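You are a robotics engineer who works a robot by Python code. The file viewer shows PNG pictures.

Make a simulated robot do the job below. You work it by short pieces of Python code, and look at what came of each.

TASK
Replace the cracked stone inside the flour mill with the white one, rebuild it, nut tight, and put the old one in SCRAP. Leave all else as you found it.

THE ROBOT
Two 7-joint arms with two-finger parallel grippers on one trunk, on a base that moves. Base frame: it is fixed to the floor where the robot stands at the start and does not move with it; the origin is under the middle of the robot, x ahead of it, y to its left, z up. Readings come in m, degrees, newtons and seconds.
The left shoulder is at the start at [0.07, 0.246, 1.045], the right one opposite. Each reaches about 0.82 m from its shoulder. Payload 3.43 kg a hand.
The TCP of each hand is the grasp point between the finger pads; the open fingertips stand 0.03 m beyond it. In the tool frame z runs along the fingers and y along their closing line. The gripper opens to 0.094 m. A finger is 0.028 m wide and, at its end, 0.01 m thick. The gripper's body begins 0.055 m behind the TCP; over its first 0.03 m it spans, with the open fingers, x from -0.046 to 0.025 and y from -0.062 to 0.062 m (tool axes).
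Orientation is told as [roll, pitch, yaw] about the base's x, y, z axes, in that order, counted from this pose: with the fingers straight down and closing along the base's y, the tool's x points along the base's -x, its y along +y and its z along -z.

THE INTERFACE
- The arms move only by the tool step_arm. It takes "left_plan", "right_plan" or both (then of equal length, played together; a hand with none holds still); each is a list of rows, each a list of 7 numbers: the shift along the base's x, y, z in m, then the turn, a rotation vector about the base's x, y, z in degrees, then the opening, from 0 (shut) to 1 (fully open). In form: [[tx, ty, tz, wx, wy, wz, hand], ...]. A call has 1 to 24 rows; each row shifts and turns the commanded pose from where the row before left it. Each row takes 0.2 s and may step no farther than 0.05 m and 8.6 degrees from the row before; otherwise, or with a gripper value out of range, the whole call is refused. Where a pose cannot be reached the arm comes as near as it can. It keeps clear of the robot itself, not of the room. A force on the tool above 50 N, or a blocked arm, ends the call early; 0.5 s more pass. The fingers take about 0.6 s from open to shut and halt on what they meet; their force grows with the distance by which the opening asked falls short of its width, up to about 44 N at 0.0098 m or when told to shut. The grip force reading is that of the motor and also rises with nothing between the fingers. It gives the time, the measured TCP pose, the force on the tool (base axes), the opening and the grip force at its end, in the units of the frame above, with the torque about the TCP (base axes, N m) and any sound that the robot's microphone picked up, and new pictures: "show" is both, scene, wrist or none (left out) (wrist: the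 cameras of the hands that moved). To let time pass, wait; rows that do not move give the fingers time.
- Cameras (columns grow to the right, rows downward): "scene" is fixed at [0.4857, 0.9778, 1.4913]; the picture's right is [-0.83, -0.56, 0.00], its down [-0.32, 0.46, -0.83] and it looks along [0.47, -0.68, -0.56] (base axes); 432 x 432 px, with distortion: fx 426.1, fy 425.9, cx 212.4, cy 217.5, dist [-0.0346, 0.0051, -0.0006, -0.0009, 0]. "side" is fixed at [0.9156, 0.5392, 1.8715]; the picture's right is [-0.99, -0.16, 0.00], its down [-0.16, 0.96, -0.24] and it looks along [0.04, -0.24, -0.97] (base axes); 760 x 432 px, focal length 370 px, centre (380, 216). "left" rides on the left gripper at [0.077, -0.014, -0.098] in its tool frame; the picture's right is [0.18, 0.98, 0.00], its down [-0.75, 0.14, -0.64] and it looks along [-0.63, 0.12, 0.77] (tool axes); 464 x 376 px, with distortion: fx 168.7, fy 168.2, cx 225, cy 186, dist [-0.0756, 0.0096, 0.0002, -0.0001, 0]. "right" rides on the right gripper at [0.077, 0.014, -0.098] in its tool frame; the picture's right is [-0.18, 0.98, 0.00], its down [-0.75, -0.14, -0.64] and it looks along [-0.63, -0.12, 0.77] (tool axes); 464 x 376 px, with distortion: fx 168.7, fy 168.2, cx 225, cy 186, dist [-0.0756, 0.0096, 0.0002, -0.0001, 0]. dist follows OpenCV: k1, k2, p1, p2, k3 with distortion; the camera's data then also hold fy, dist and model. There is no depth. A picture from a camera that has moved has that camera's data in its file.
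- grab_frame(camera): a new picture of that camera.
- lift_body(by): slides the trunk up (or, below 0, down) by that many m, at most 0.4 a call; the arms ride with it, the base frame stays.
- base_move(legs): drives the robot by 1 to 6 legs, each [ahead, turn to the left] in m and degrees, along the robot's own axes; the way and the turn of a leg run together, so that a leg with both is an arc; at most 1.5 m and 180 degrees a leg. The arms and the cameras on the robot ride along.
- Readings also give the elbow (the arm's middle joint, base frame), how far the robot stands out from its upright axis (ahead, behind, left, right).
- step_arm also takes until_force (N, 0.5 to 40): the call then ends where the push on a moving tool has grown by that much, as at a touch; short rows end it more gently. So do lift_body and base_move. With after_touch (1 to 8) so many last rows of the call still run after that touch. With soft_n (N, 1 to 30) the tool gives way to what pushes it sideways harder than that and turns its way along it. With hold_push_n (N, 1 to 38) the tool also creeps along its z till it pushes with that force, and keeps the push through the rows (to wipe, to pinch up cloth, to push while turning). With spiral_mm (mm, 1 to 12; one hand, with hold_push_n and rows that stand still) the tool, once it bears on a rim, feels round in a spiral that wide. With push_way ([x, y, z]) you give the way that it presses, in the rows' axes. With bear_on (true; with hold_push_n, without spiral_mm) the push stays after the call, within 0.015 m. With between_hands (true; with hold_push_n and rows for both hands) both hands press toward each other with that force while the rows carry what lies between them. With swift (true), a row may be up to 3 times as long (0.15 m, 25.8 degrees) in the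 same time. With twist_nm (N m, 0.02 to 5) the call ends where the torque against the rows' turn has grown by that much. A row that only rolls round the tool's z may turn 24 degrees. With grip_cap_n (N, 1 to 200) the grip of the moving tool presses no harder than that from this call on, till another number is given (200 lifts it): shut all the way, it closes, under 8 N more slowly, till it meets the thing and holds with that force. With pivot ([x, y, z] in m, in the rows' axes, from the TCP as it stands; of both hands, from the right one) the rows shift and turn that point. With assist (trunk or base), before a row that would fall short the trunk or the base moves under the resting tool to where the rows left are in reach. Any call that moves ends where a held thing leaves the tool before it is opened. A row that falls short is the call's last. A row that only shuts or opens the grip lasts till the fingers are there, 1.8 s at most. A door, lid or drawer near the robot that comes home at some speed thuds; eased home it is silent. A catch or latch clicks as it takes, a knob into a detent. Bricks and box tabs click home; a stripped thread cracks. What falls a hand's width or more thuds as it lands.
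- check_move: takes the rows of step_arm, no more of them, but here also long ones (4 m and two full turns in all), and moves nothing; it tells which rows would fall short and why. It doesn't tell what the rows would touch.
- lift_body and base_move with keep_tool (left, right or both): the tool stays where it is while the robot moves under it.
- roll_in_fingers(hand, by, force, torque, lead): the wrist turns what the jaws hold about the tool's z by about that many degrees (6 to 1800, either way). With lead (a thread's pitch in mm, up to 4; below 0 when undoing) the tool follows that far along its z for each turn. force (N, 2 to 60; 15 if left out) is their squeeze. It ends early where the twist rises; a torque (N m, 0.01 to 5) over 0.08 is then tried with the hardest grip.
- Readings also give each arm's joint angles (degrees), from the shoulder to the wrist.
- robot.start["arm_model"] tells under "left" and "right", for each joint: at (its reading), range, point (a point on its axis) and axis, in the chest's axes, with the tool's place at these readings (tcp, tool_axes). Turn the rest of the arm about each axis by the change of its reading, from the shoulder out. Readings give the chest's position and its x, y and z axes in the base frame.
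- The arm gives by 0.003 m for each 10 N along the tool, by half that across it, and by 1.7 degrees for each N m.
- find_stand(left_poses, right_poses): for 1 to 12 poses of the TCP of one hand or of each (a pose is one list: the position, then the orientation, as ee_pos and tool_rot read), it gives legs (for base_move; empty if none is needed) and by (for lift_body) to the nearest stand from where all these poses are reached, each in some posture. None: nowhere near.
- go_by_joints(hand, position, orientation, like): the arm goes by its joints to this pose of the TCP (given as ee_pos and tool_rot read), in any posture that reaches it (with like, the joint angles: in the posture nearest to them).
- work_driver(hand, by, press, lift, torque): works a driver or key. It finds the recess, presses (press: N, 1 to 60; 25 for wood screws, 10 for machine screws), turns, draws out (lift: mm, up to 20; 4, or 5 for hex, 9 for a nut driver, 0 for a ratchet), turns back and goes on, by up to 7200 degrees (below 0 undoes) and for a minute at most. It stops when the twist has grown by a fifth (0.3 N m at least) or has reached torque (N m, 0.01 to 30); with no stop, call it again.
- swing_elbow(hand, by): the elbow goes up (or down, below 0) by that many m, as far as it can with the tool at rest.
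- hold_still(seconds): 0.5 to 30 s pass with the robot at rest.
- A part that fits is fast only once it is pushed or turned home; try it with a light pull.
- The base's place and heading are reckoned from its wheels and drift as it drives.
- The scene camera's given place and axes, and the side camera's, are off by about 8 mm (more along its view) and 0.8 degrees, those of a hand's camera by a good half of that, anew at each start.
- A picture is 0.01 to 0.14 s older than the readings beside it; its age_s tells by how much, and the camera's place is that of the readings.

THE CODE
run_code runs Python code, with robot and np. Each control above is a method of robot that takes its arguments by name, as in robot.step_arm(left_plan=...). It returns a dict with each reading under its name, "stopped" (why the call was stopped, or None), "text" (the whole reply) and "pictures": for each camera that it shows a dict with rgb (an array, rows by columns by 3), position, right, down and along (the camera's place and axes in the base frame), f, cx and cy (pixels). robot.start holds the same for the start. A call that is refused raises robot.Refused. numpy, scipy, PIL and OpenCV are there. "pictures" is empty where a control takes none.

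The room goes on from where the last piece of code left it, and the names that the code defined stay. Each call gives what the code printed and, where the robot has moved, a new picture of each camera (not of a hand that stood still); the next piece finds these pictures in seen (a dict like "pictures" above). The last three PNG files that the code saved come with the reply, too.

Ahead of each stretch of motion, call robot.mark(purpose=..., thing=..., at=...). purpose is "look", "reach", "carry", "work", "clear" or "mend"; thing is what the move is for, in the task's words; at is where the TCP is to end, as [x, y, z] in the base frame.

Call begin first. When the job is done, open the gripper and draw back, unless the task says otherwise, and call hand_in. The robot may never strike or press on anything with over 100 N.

Request:
begin()

```text
The code runs in /workdir/runs/start0.
t: 0.0
left_ee_pos: [0.5039, 0.2634, 1.0999]
left_tool_rot: [0.1, -0.1, 0.0]
left_wrist_force: [0.8, -0.3, 0.2]
left_ft_torque: [0.03, 0.01, -0.02]
left_finger_gap: 0.0941
left_grasp_force: 0.1
left_joint angles: [164.2, 17.0, 14.0, 86.0, 10.4, -99.2, 42.7]
left_elbow: [0.1723, 0.3224, 1.306]
right_ee_pos: [0.3851, -0.177, 1.0988]
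right_tool_rot: [0.2, 0.0, 0.2]
right_wrist_force: [0.2, 0.1, 0.0]
right_ft_torque: [0.0, -0.02, -0.03]
right_finger_gap: 0.0937
right_grasp_force: 0.0
right_joint angles: [169.6, 36.6, 41.2, 110.9, -0.8, -105.5, 78.2]
right_elbow: [0.1338, -0.4031, 1.2819]
trunk travel left (down, up): [-0.625, 0.215]
robot x, y, heading: [0.0018, 0.001, -0.0]
stands out: [0.563, 0.272, 0.39, 0.481]
chest position: [-0.0004, 0.0006, 1.0448]
chest axes: [[1.0, 0.0, -0.0001], [0.0, 1.0, 0.0], [0.0001, 0.0, 1.0]]
at 0 s; pictures: scene, right, left, side
```

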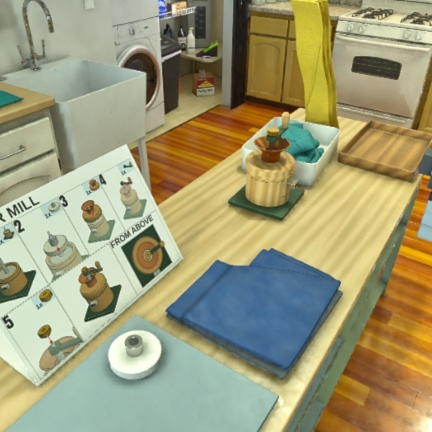

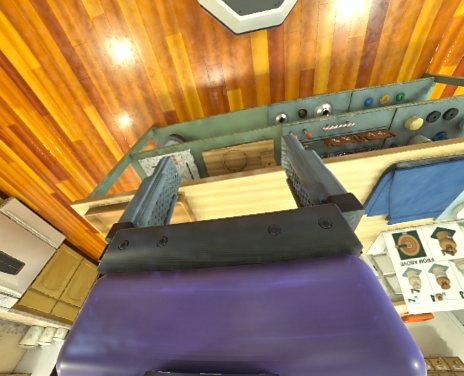

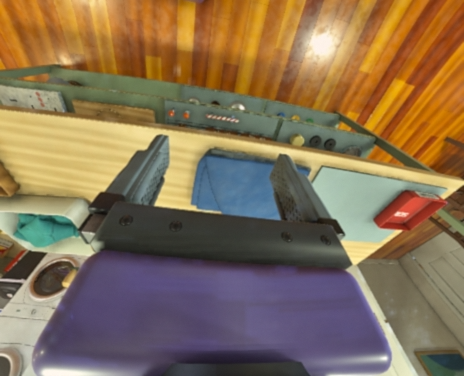

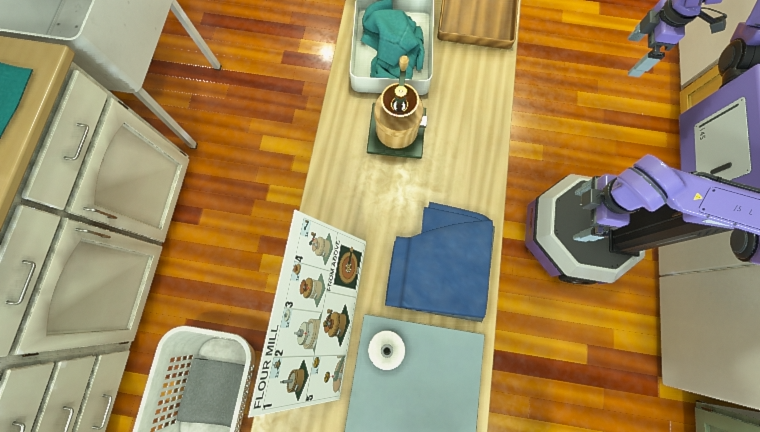

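```python
from PIL import Image
import cv2
print(robot.start.keys())
P=robot.start['pictures']
for k,v in P.items(): print(k,{a:b for a,b in v.items() if a!='rgb'})
def crop(p,box,s,name):
    im=Image.fromarray(p['rgb'] if isinstance(p,dict) else p).crop(box); im=im.resize((int(im.width*s),int(im.height*s)),Image.LANCZOS); im.save(name); return im
crop(P['scene'],(0,130,200,400),5,'a.png')
im=crop(P['side'],(240,195,380,425),6,'b.png'); im.rotate(-90,expand=True).save('b.png')
crop(P['scene'],(210,100,330,230),8,'c.png')
print(robot.start['arm_model'])
```

```text
dict_keys(['stopped', 'text', 't', 'left_ee_pos', 'left_tool_rot', 'left_wrist_force', 'left_ft_torque', 'left_finger_gap', 'left_grasp_force', 'left_joint angles', 'left_elbow', 'right_ee_pos', 'right_tool_rot', 'right_wrist_force', 'right_ft_torque', 'right_finger_gap', 'right_grasp_force', 'right_joint angles', 'right_elbow', 'trunk travel left (down, up)', 'robot x, y, heading', 'stands out', 'chest position', 'chest axes', 'pictures', 'arm_model'])
scene {'position': array([0.4857, 0.9778, 1.4913]), 'right': array([-0.8254, -0.5646,  0.    ]), 'down': array([-0.3156,  0.4615, -0.8291]), 'along': array([ 0.4681, -0.6843, -0.5591]), 'f': 426.1, 'cx': 212.4, 'cy': 217.5, 'fy': 425.9, 'dist': array([-0.0346,  0.0051, -0.0006, -0.0009,  0.    ]), 'model': 'radial', 'age_s': 0.08}
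right {'position': array([ 0.3082, -0.1642,  1.1978]), 'right': array([0.1846, 0.9828, 0.0028]), 'down': array([ 0.7535, -0.1434,  0.6417]), 'along': array([ 0.631 , -0.1164, -0.767 ]), 'f': 168.7, 'cx': 225.0, 'cy': 186.0, 'fy': 168.2, 'dist': array([-0.0756,  0.0096,  0.0002, -0.0001,  0.    ]), 'model': 'radial', 'age_s': 0.045}
left {'position': array([0.4267, 0.2482, 1.1963]), 'right': array([-1.855e-01,  9.826e-01,  5.000e-04]), 'down': array([0.7533, 0.142 , 0.6421]), 'along': array([ 0.6309,  0.1195, -0.7666]), 'f': 168.7, 'cx': 225.0, 'cy': 186.0, 'fy': 168.2, 'dist': array([-0.0756,  0.0096,  0.0002, -0.0001,  0.    ]), 'model': 'radial', 'age_s': 0.018}
side {'position': array([0.9156, 0.5392, 1.8715]), 'right': array([-0.9869, -0.161 ,  0.    ]), 'down': array([-0.1562,  0.9574, -0.2429]), 'along': array([ 0.0391, -0.2397, -0.97  ]), 'f': 370.4, 'cx': 380.0, 'cy': 216.0, 'age_s': 0.066}
{'left': {'at': [164.24, 17.03, 14.0, 86.0, 10.4, -99.15, 42.67], 'range': [[-66.0, 170.0], [-23.0, 147.0], [-147.0, 147.0], [2.0, 144.0], [-164.0, 164.0], [-164.0, 164.0], [-172.0, 172.0]], 'point': [[0.0699, 0.1771, 0.0001], [0.0699, 0.2463, 0.0001], [0.0924, 0.2717, 0.08], [0.1733, 0.3242, 0.2607], [0.2827, 0.3108, 0.2744], [0.5031, 0.263, 0.2447], [0.5031, 0.263, 0.1897]], 'axis': [[0.0, -1.0, 0.0], [-0.9625, 0.0, 0.2714], [-0.2595, -0.2929, -0.9203], [0.1558, 0.9277, -0.3392], [-0.9689, 0.2104, 0.1305], [-0.5872, -0.6367, 0.4998], [-0.0005, -0.0001, 1.0]], 'slides': [False, False, False, False, False, False, False], 'tcp': [0.5032, 0.263, 0.0547], 'tool_axes': [[-1.0, 0.0, -0.0005], [0.0, 1.0, 0.0001], [0.0005, 0.0001, -1.0]]}, 'right': {'at': [169.6, 36.57, 41.16, 110.91, -0.76, -105.48, 78.23], 'range': [[-66.0, 170.0], [-23.0, 147.0], [-147.0, 147.0], [2.0, 144.0], [-164.0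, 164.0], [-164.0, 164.0], [-172.0, 172.0]], 'point': [[0.0699, -0.1771, 0.0001], [0.0699, -0.2463, 0.0001], [0.0825, -0.298, 0.0687], [0.1359, -0.4031, 0.2362], [0.2241, -0.3384, 0.2556], [0.3847, -0.1777, 0.2445], [0.3847, -0.1777, 0.1895]], 'axis': [[0.0, -1.0, 0.0], [0.9836, 0.0, -0.1804], [0.1449, -0.5957, 0.79], [-0.5665, 0.6047, 0.5599], [0.7061, 0.7064, -0.0485], [0.8486, -0.1744, -0.4995], [0.001, 0.0011, -1.0]], 'slides': [False, False, False, False, False, False, False], 'tcp': [0.3849, -0.1775, 0.0545], 'tool_axes': [[-1.0, -0.0019, -0.001], [-0.0019, 1.0, 0.0011], [0.001, 0.0011, -1.0]]}}
at 0 s; pictures: a.png, b.png, c.png
```

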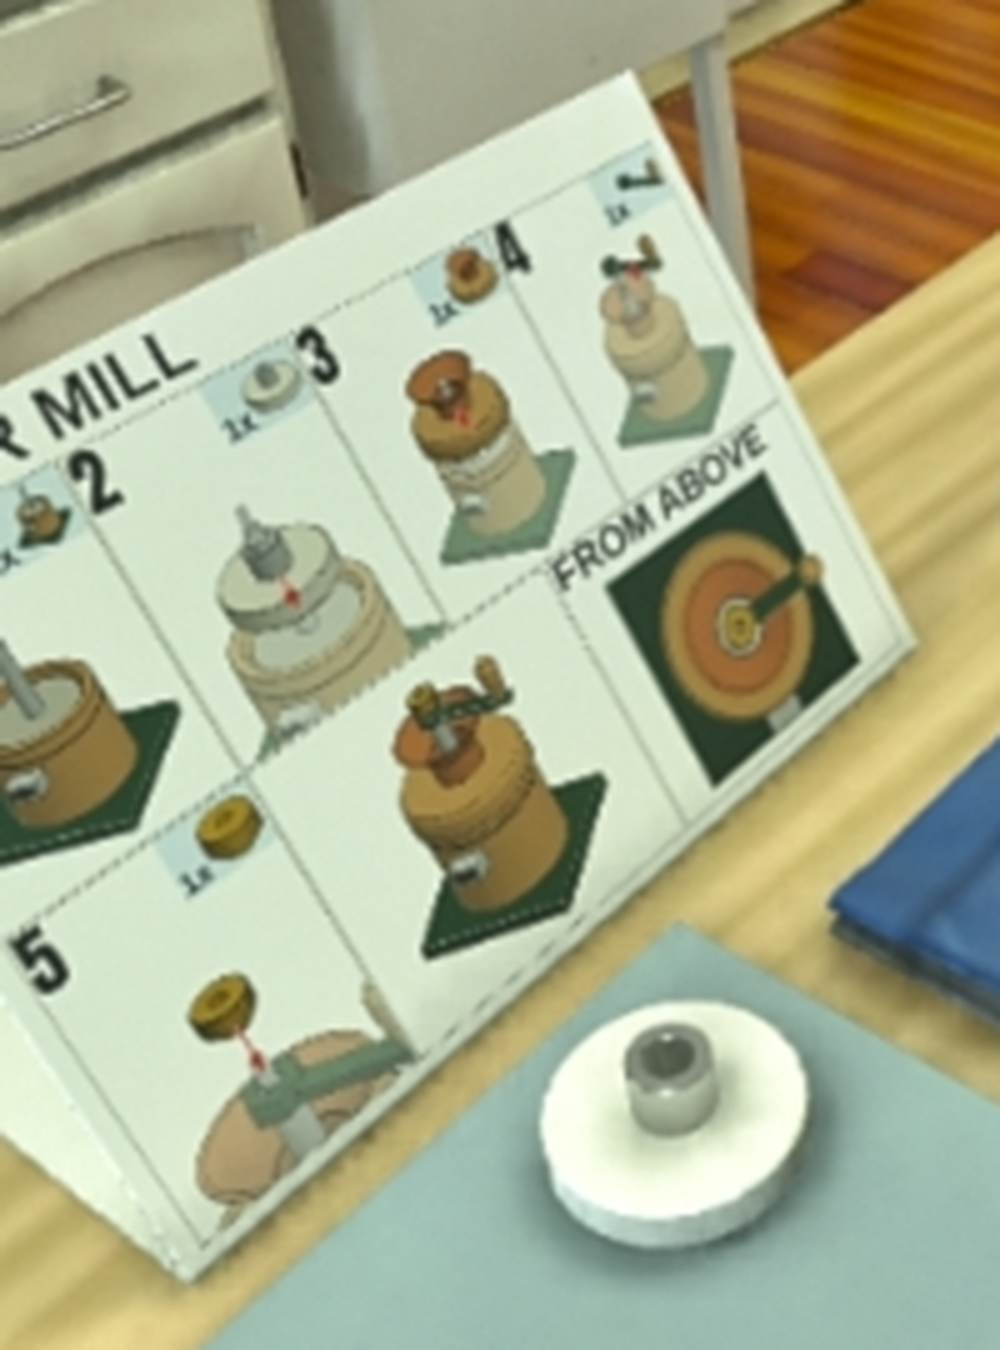

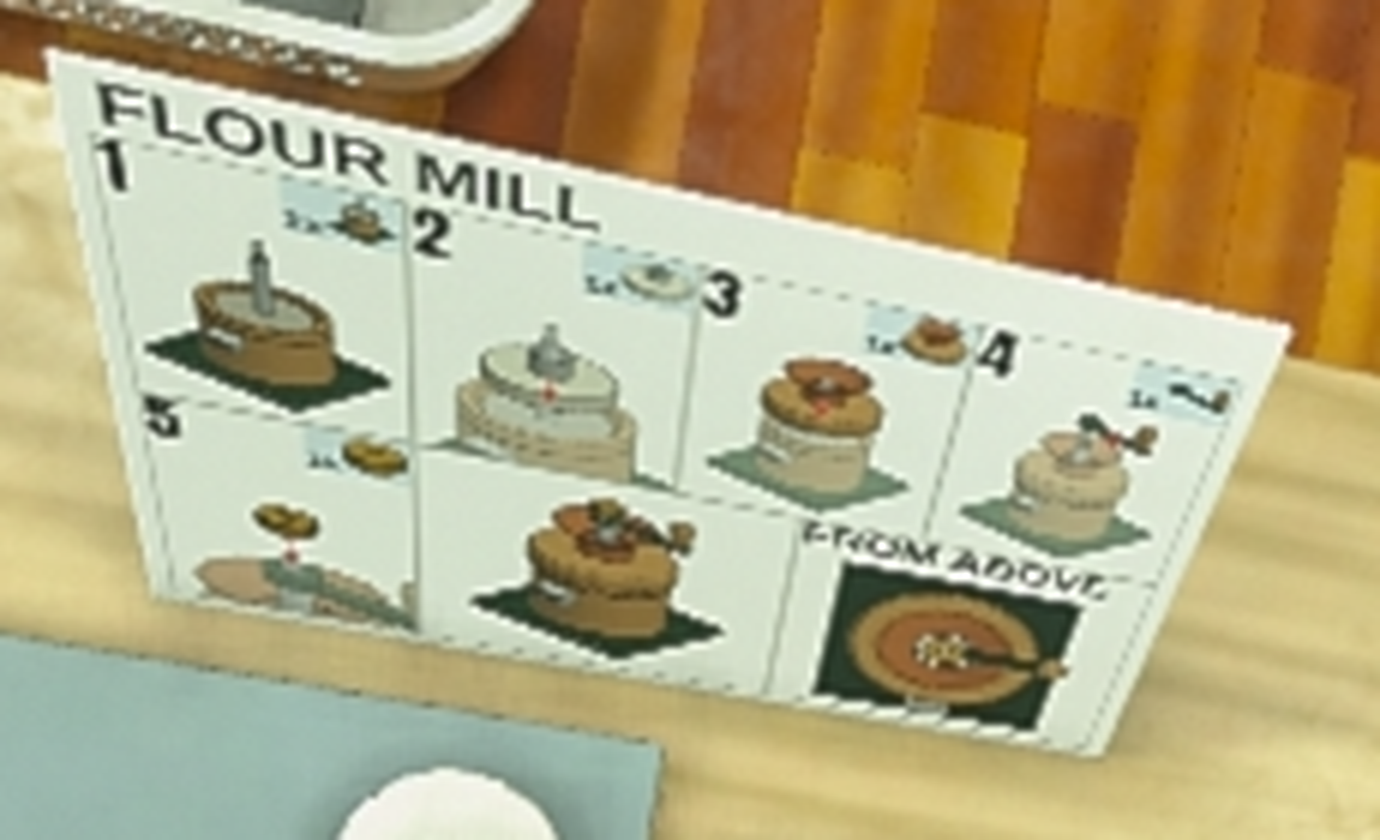

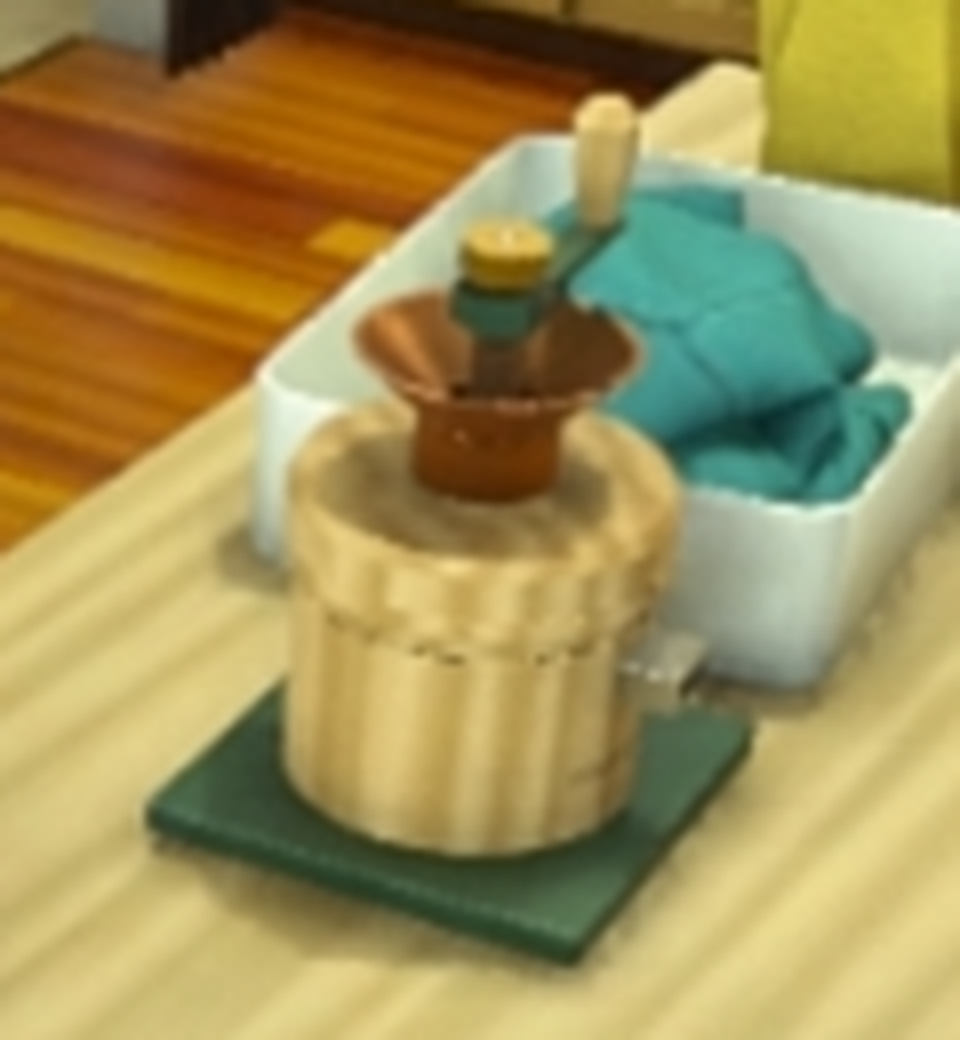

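```python
def ray(p,u,v):
    K=np.array([[p['f'],0,p['cx']],[0,p.get('fy',p['f']),p['cy']],[0,0,1.]])
    d=p.get('dist',None)
    if d is not None:
        x,y=cv2.undistortPointsIter(np.array([[[u,v]]],float),K,np.array(d),None,None,(3,100,1e-9))[0,0]
    else: x,y=(u-p['cx'])/p['f'],(v-p['cy'])/p['f']
    r=p['right']*x+p['down']*y+p['along']; return np.array(p['position']),r/np.linalg.norm(r)
def proj(p,X):
    X=np.atleast_2d(np.array(X,float))-p['position']
    c=np.c_[X@p['right'],X@p['down'],X@p['along']]
    K=np.array([[p['f'],0,p['cx']],[0,p.get('fy',p['f']),p['cy']],[0,0,1.]])
    return cv2.projectPoints(c,np.zeros(3),np.zeros(3),K,np.array(p.get('dist',np.zeros(5))))[0].reshape(-1,2)
def onz(p,u,v,z):
    o,r=ray(p,u,v); return o+r*(z-o[2])/r[2]
def tri(*obs):
    A=np.zeros((3,3));b=np.zeros(3);R=[]
    for p,u,v in obs:
        o,r=ray(p,u,v);M=np.eye(3)-np.outer(r,r);A+=M;b+=M@o;R.append((o,M))
    X=np.linalg.solve(A,b); return X.round(4),[round(float(np.linalg.norm(M@(X-o))),4) for o,M in R]
def avg(cam,n=6):
    L=[robot.grab_frame(camera=cam) for i in range(n)]
    L=[l['pictures'][cam] for l in L]
    p=dict(L[-1]); p['rgb']=np.mean([l['rgb'] for l in L],0).round().astype(np.uint8); return p
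def grid(p,box,s,name,step=10):
    from PIL import ImageDraw
    im=Image.fromarray(p['rgb']).crop(box); im=im.resize((int(im.width*s),int(im.height*s)),Image.BICUBIC)
    d=ImageDraw.Draw(im)
    for u in range(-(-box[0]//step)*step,box[2],step):
        x=(u-box[0]+.5)*s; d.line([x,0,x,8],fill='red'); d.text((x+2,8),str(u),fill='red')
        for v in range(-(-box[1]//step)*step,box[3],step):
            y=(v-box[1]+.5)*s; d.ellipse([x-1,y-1,x+1,y+1],fill='red')
    for v in range(-(-box[1]//step)*step,box[3],step):
        y=(v-box[1]+.5)*s; d.line([0,y,8,y],fill='red'); d.text((10,y-5),str(v),fill='red')
    if name: im.save(name)
    return im
S0=avg('scene');D0=avg('side');L0=avg('left');R0=avg('right')
grid(D0,(350,40,450,170),9,'a.png')
grid(S0,(215,105,320,230),9,'b.png')
grid(L0,(290,130,464,280),7,'c.png')
```

```text
at 0 s; pictures: a.png, b.png, c.png
```

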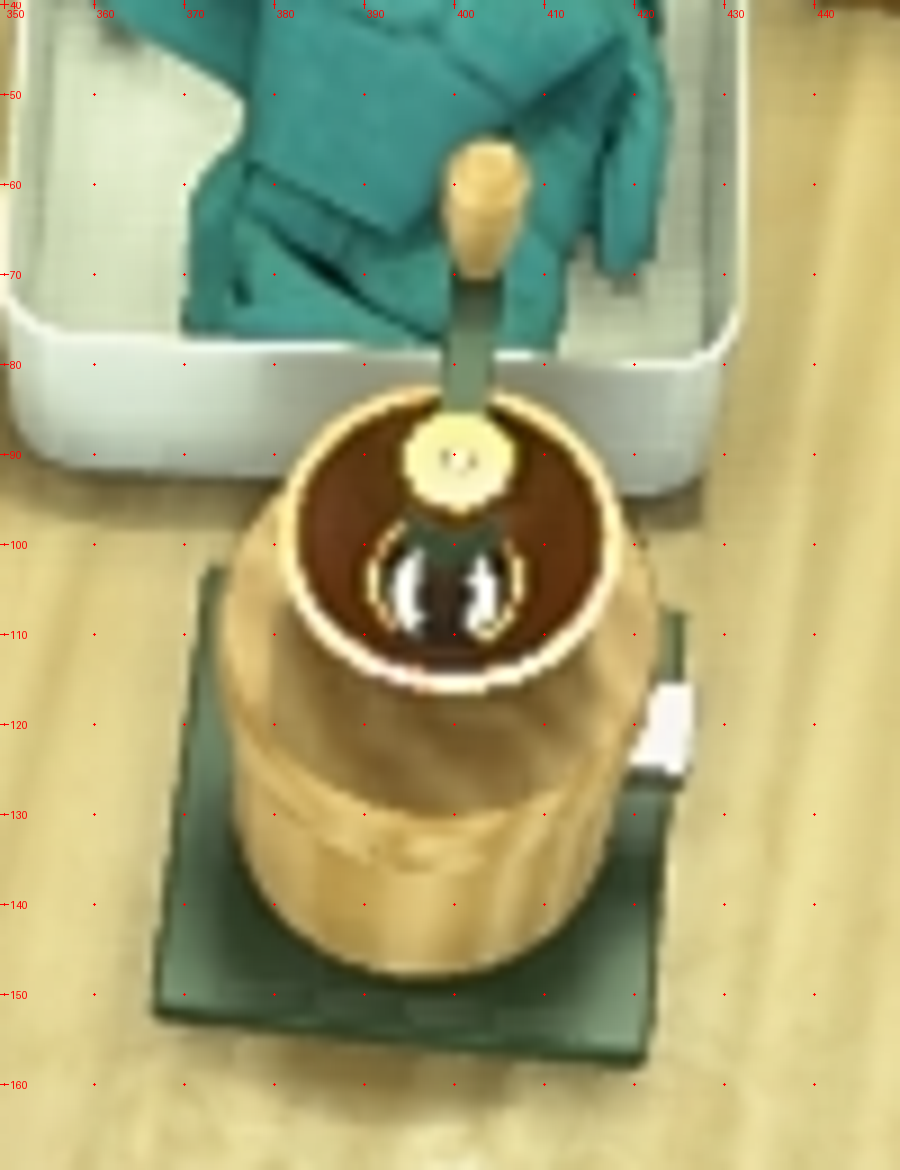

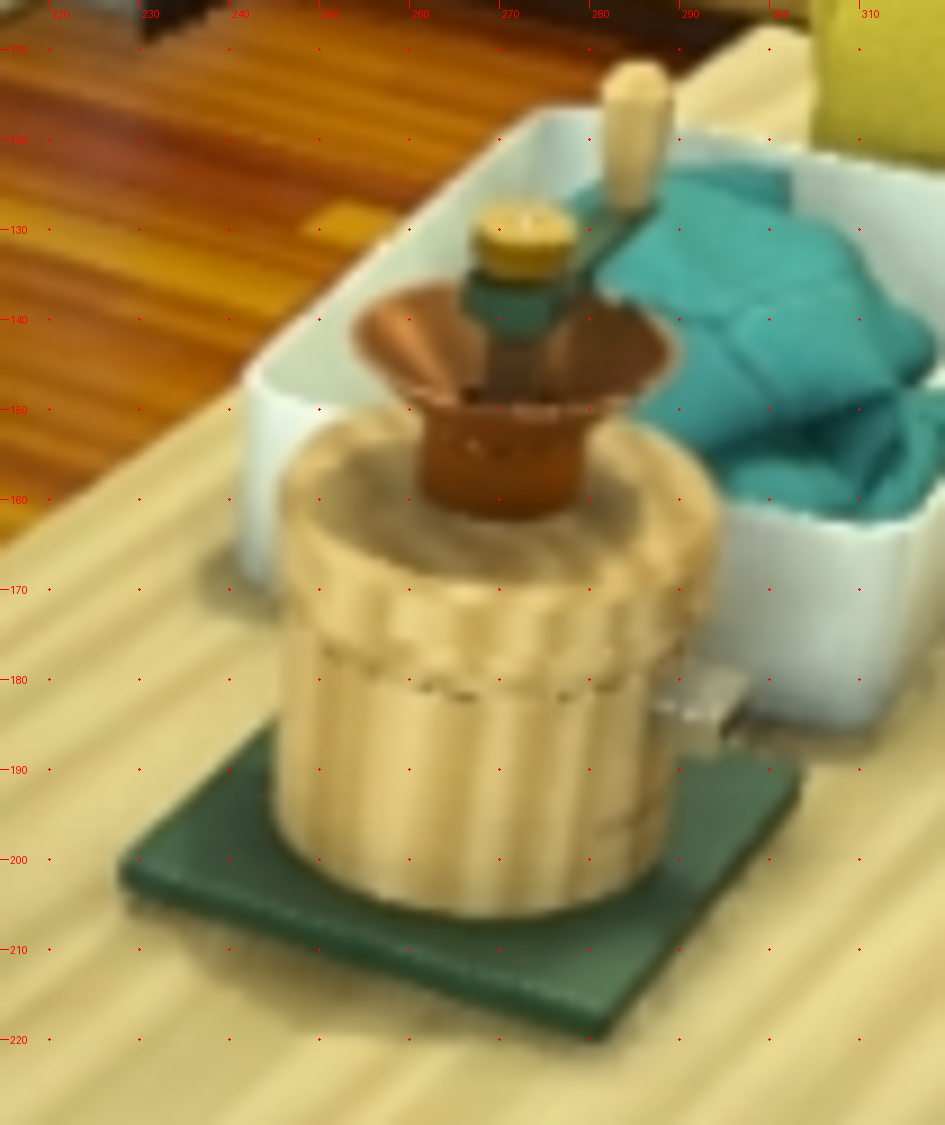

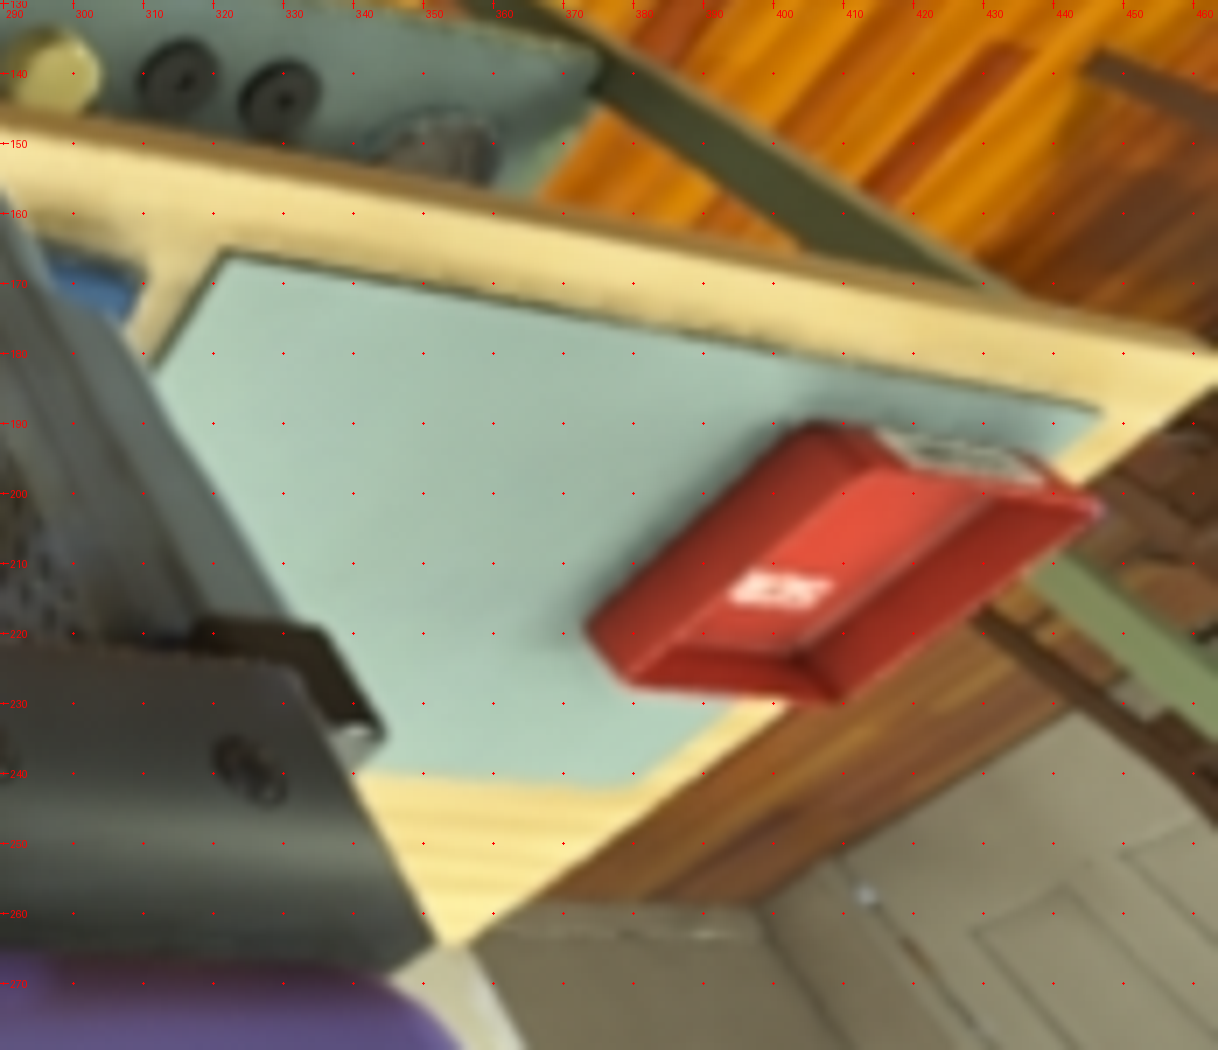

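```python
grid(D0,(355,305,500,390),8,'a.png')
grid(S0,(95,305,175,390),12,'b.png')
grid(S0,(0,0,432,432),3,'c.png',step=20)
print('nut',tri((D0,400.5,90.5),(S0,272.7,129.3)))
print('knob top',tri((D0,403.7,59),(S0,285.5,114)))
print('plate c',tri((D0,366.7,151.5),(S0,227.8,200.3)),tri((D0,421.3,156.5),(S0,281.3,217.5)),tri((D0,425.5,107.5),(S0,303.5,190)))
print('hopper',tri((D0,399.5,99.3),(S0,271.6,142.7)))
print('lid',tri((D0,398.3,108.5),(S0,270,158.5)))
```

```text
nut (array([0.9506, 0.0153, 1.0588]), [0.001, 0.001])
knob top (array([ 0.9544, -0.0625,  1.0759]), [0.0001, 0.0001])
plate c (array([1.0286, 0.1026, 0.8568]), [0.0024, 0.0024]) (array([0.8668, 0.09  , 0.8525]), [0.0017, 0.0017]) (array([ 0.8753, -0.0687,  0.8585]), [0.0009, 0.0009])
hopper (array([0.9507, 0.0161, 1.0208]), [0.0006, 0.0006])
lid (array([0.9519, 0.0151, 0.9734]), [0.0008, 0.0008])
at 0 s; pictures: a.png, b.png, c.png
```

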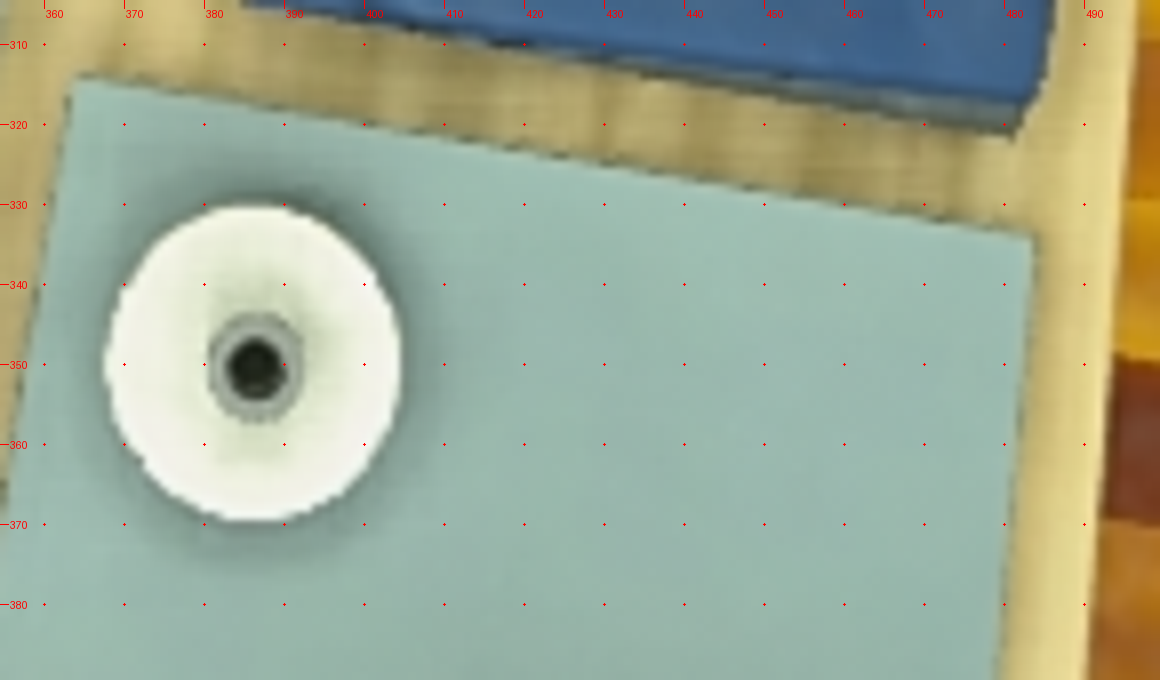

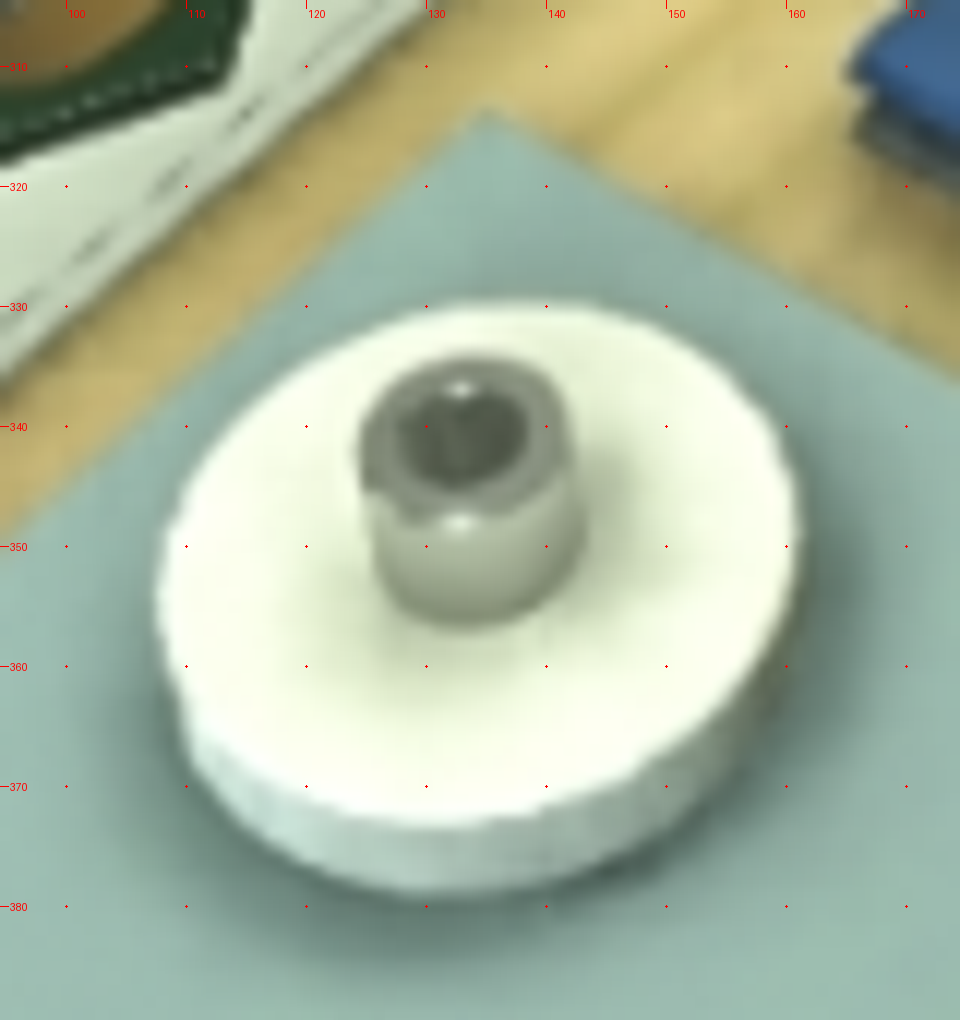

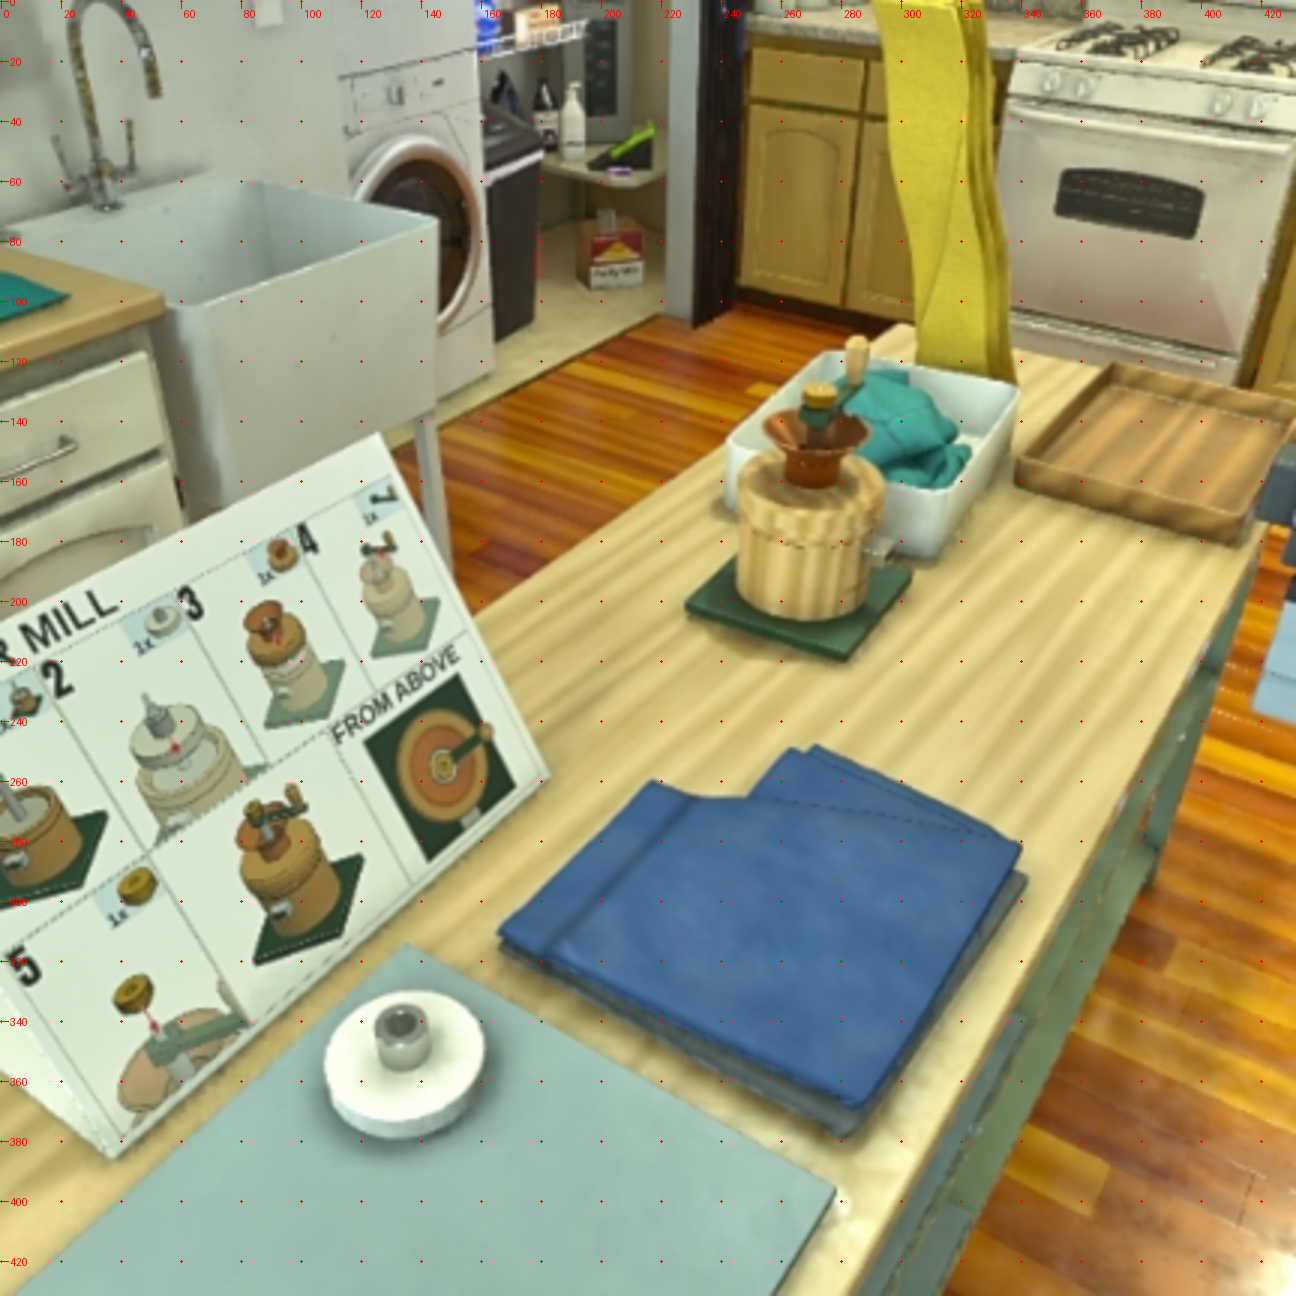

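```python
print('hub top',tri((D0,386.4,350.5),(S0,133,341)))
print('stone top',tri((D0,386.1,349.7),(S0,134.3,351.3)))
print('mat corners',tri((D0,363.5,313.7),(S0,135,313.5)),tri((D0,484,334),(S0,278,396.5),(L0,321,165.3)), tri((D0,484,334),(S0,278,396.5)))
zt=0.845
for n,uv in dict(e1=(491,380),e2=(497,310),e3=(520,20),far=(300,200),far2=(345,10),jeans=(430,203),j2=(492,218),j3=(395,237),j4=(386,305),j5=(485,320),tray=(438,41),tray2=(515,49),tub=(352,92),tub2=(428,95),sheet=(366,240),sheet2=(341,400)).items(): print(n,onz(D0,*uv,zt).round(3))
print('sheet top',tri((D0,294,210),(S0,125.5,144)))
for z in (0.845,0.89):
  print(z,[onz(L0,*uv,z).round(3) for uv in [(373,219),(405,190),(378.5,227),(409,229.5),(447,202),(415,196),(446,188),(380,242),(400,214)]])
print('stone dia',np.linalg.norm(onz(D0,367.5,350,.868)-onz(D0,404.7,350,.868)),'hub',np.linalg.norm(onz(D0,380.4,350,.89)-onz(D0,392.5,350,.89)),'hole',np.linalg.norm(onz(D0,382.7,350,.89)-onz(D0,390,350,.89)))
for n,a,b,v,z in [('nut',394.3,406.8,90.5,1.058),('hopper',380.5,418.7,99,1.02),('lid',373.8,422.7,109,.973),('arm',398.8,404.5,80,1.04),('knob',398.7,408.3,60,1.07)]: print(n,np.linalg.norm(onz(D0,a,v,z)-onz(D0,b,v,z)))
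grid(R0,(0,0,464,376),3,'a.png',step=20)
grid(L0,(0,0,464,376),3,'b.png',step=20)
grid(D0,(200,0,760,432),2.5,'c.png',step=20)
```

```text
hub top (array([0.8853, 0.6394, 0.8852]), [0.0029, 0.0029])
stone top (array([0.8854, 0.6402, 0.8576]), [0.0028, 0.0028])
mat corners (array([0.9592, 0.5611, 0.8424]), [0.0028, 0.0028]) (array([0.628 , 0.5557, 0.8164]), [0.0044, 0.0108, 0.0089]) (array([0.6327, 0.5605, 0.8349]), [0.0023, 0.0023])
e1 [0.605 0.669 0.845]
e2 [0.605 0.492 0.845]
e3 [ 0.609 -0.445  0.845]
far [1.193 0.276 0.845]
far2 [ 1.185 -0.391  0.845]
jeans [0.821 0.224 0.845]
j2 [0.641 0.24  0.845]
j3 [0.905 0.339 0.845]
j4 [0.901 0.527 0.845]
j5 [0.634 0.523 0.845]
tray [ 0.866 -0.322  0.845]
tray2 [ 0.617 -0.332  0.845]
tub [ 1.107 -0.094  0.845]
tub2 [ 0.872 -0.122  0.845]
sheet [0.985 0.361 0.845]
sheet2 [0.977 0.777 0.845]
sheet top (array([1.1332, 0.367 , 1.1008]), [0.0023, 0.0023])
0.845 [array([0.768, 0.842, 0.845]), array([0.63 , 0.843, 0.845]), array([0.806, 0.903, 0.845]), array([0.802, 1.057, 0.845]), array([0.646, 1.059, 0.845]), array([0.645, 0.904, 0.845]), array([0.596, 0.984, 0.845]), array([0.897, 0.998, 0.845]), array([0.728, 0.928, 0.845])]
0.89 [array([0.725, 0.766, 0.89 ]), array([0.604, 0.767, 0.89 ]), array([0.758, 0.819, 0.89 ]), array([0.754, 0.953, 0.89 ]), array([0.618, 0.955, 0.89 ]), array([0.617, 0.82 , 0.89 ]), array([0.574, 0.889, 0.89 ]), array([0.837, 0.902, 0.89 ]), array([0.69 , 0.841, 0.89 ])]
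stone dia 0.09526469834898973 hub 0.030307307415908757 hole 0.018284573895548335
nut 0.030924813652109653
hopper 0.09830350649587993
lid 0.13181696350810937
arm 0.014526415963011468
knob 0.023939303581316438
at 0 s; pictures: a.png, b.png, c.png
```

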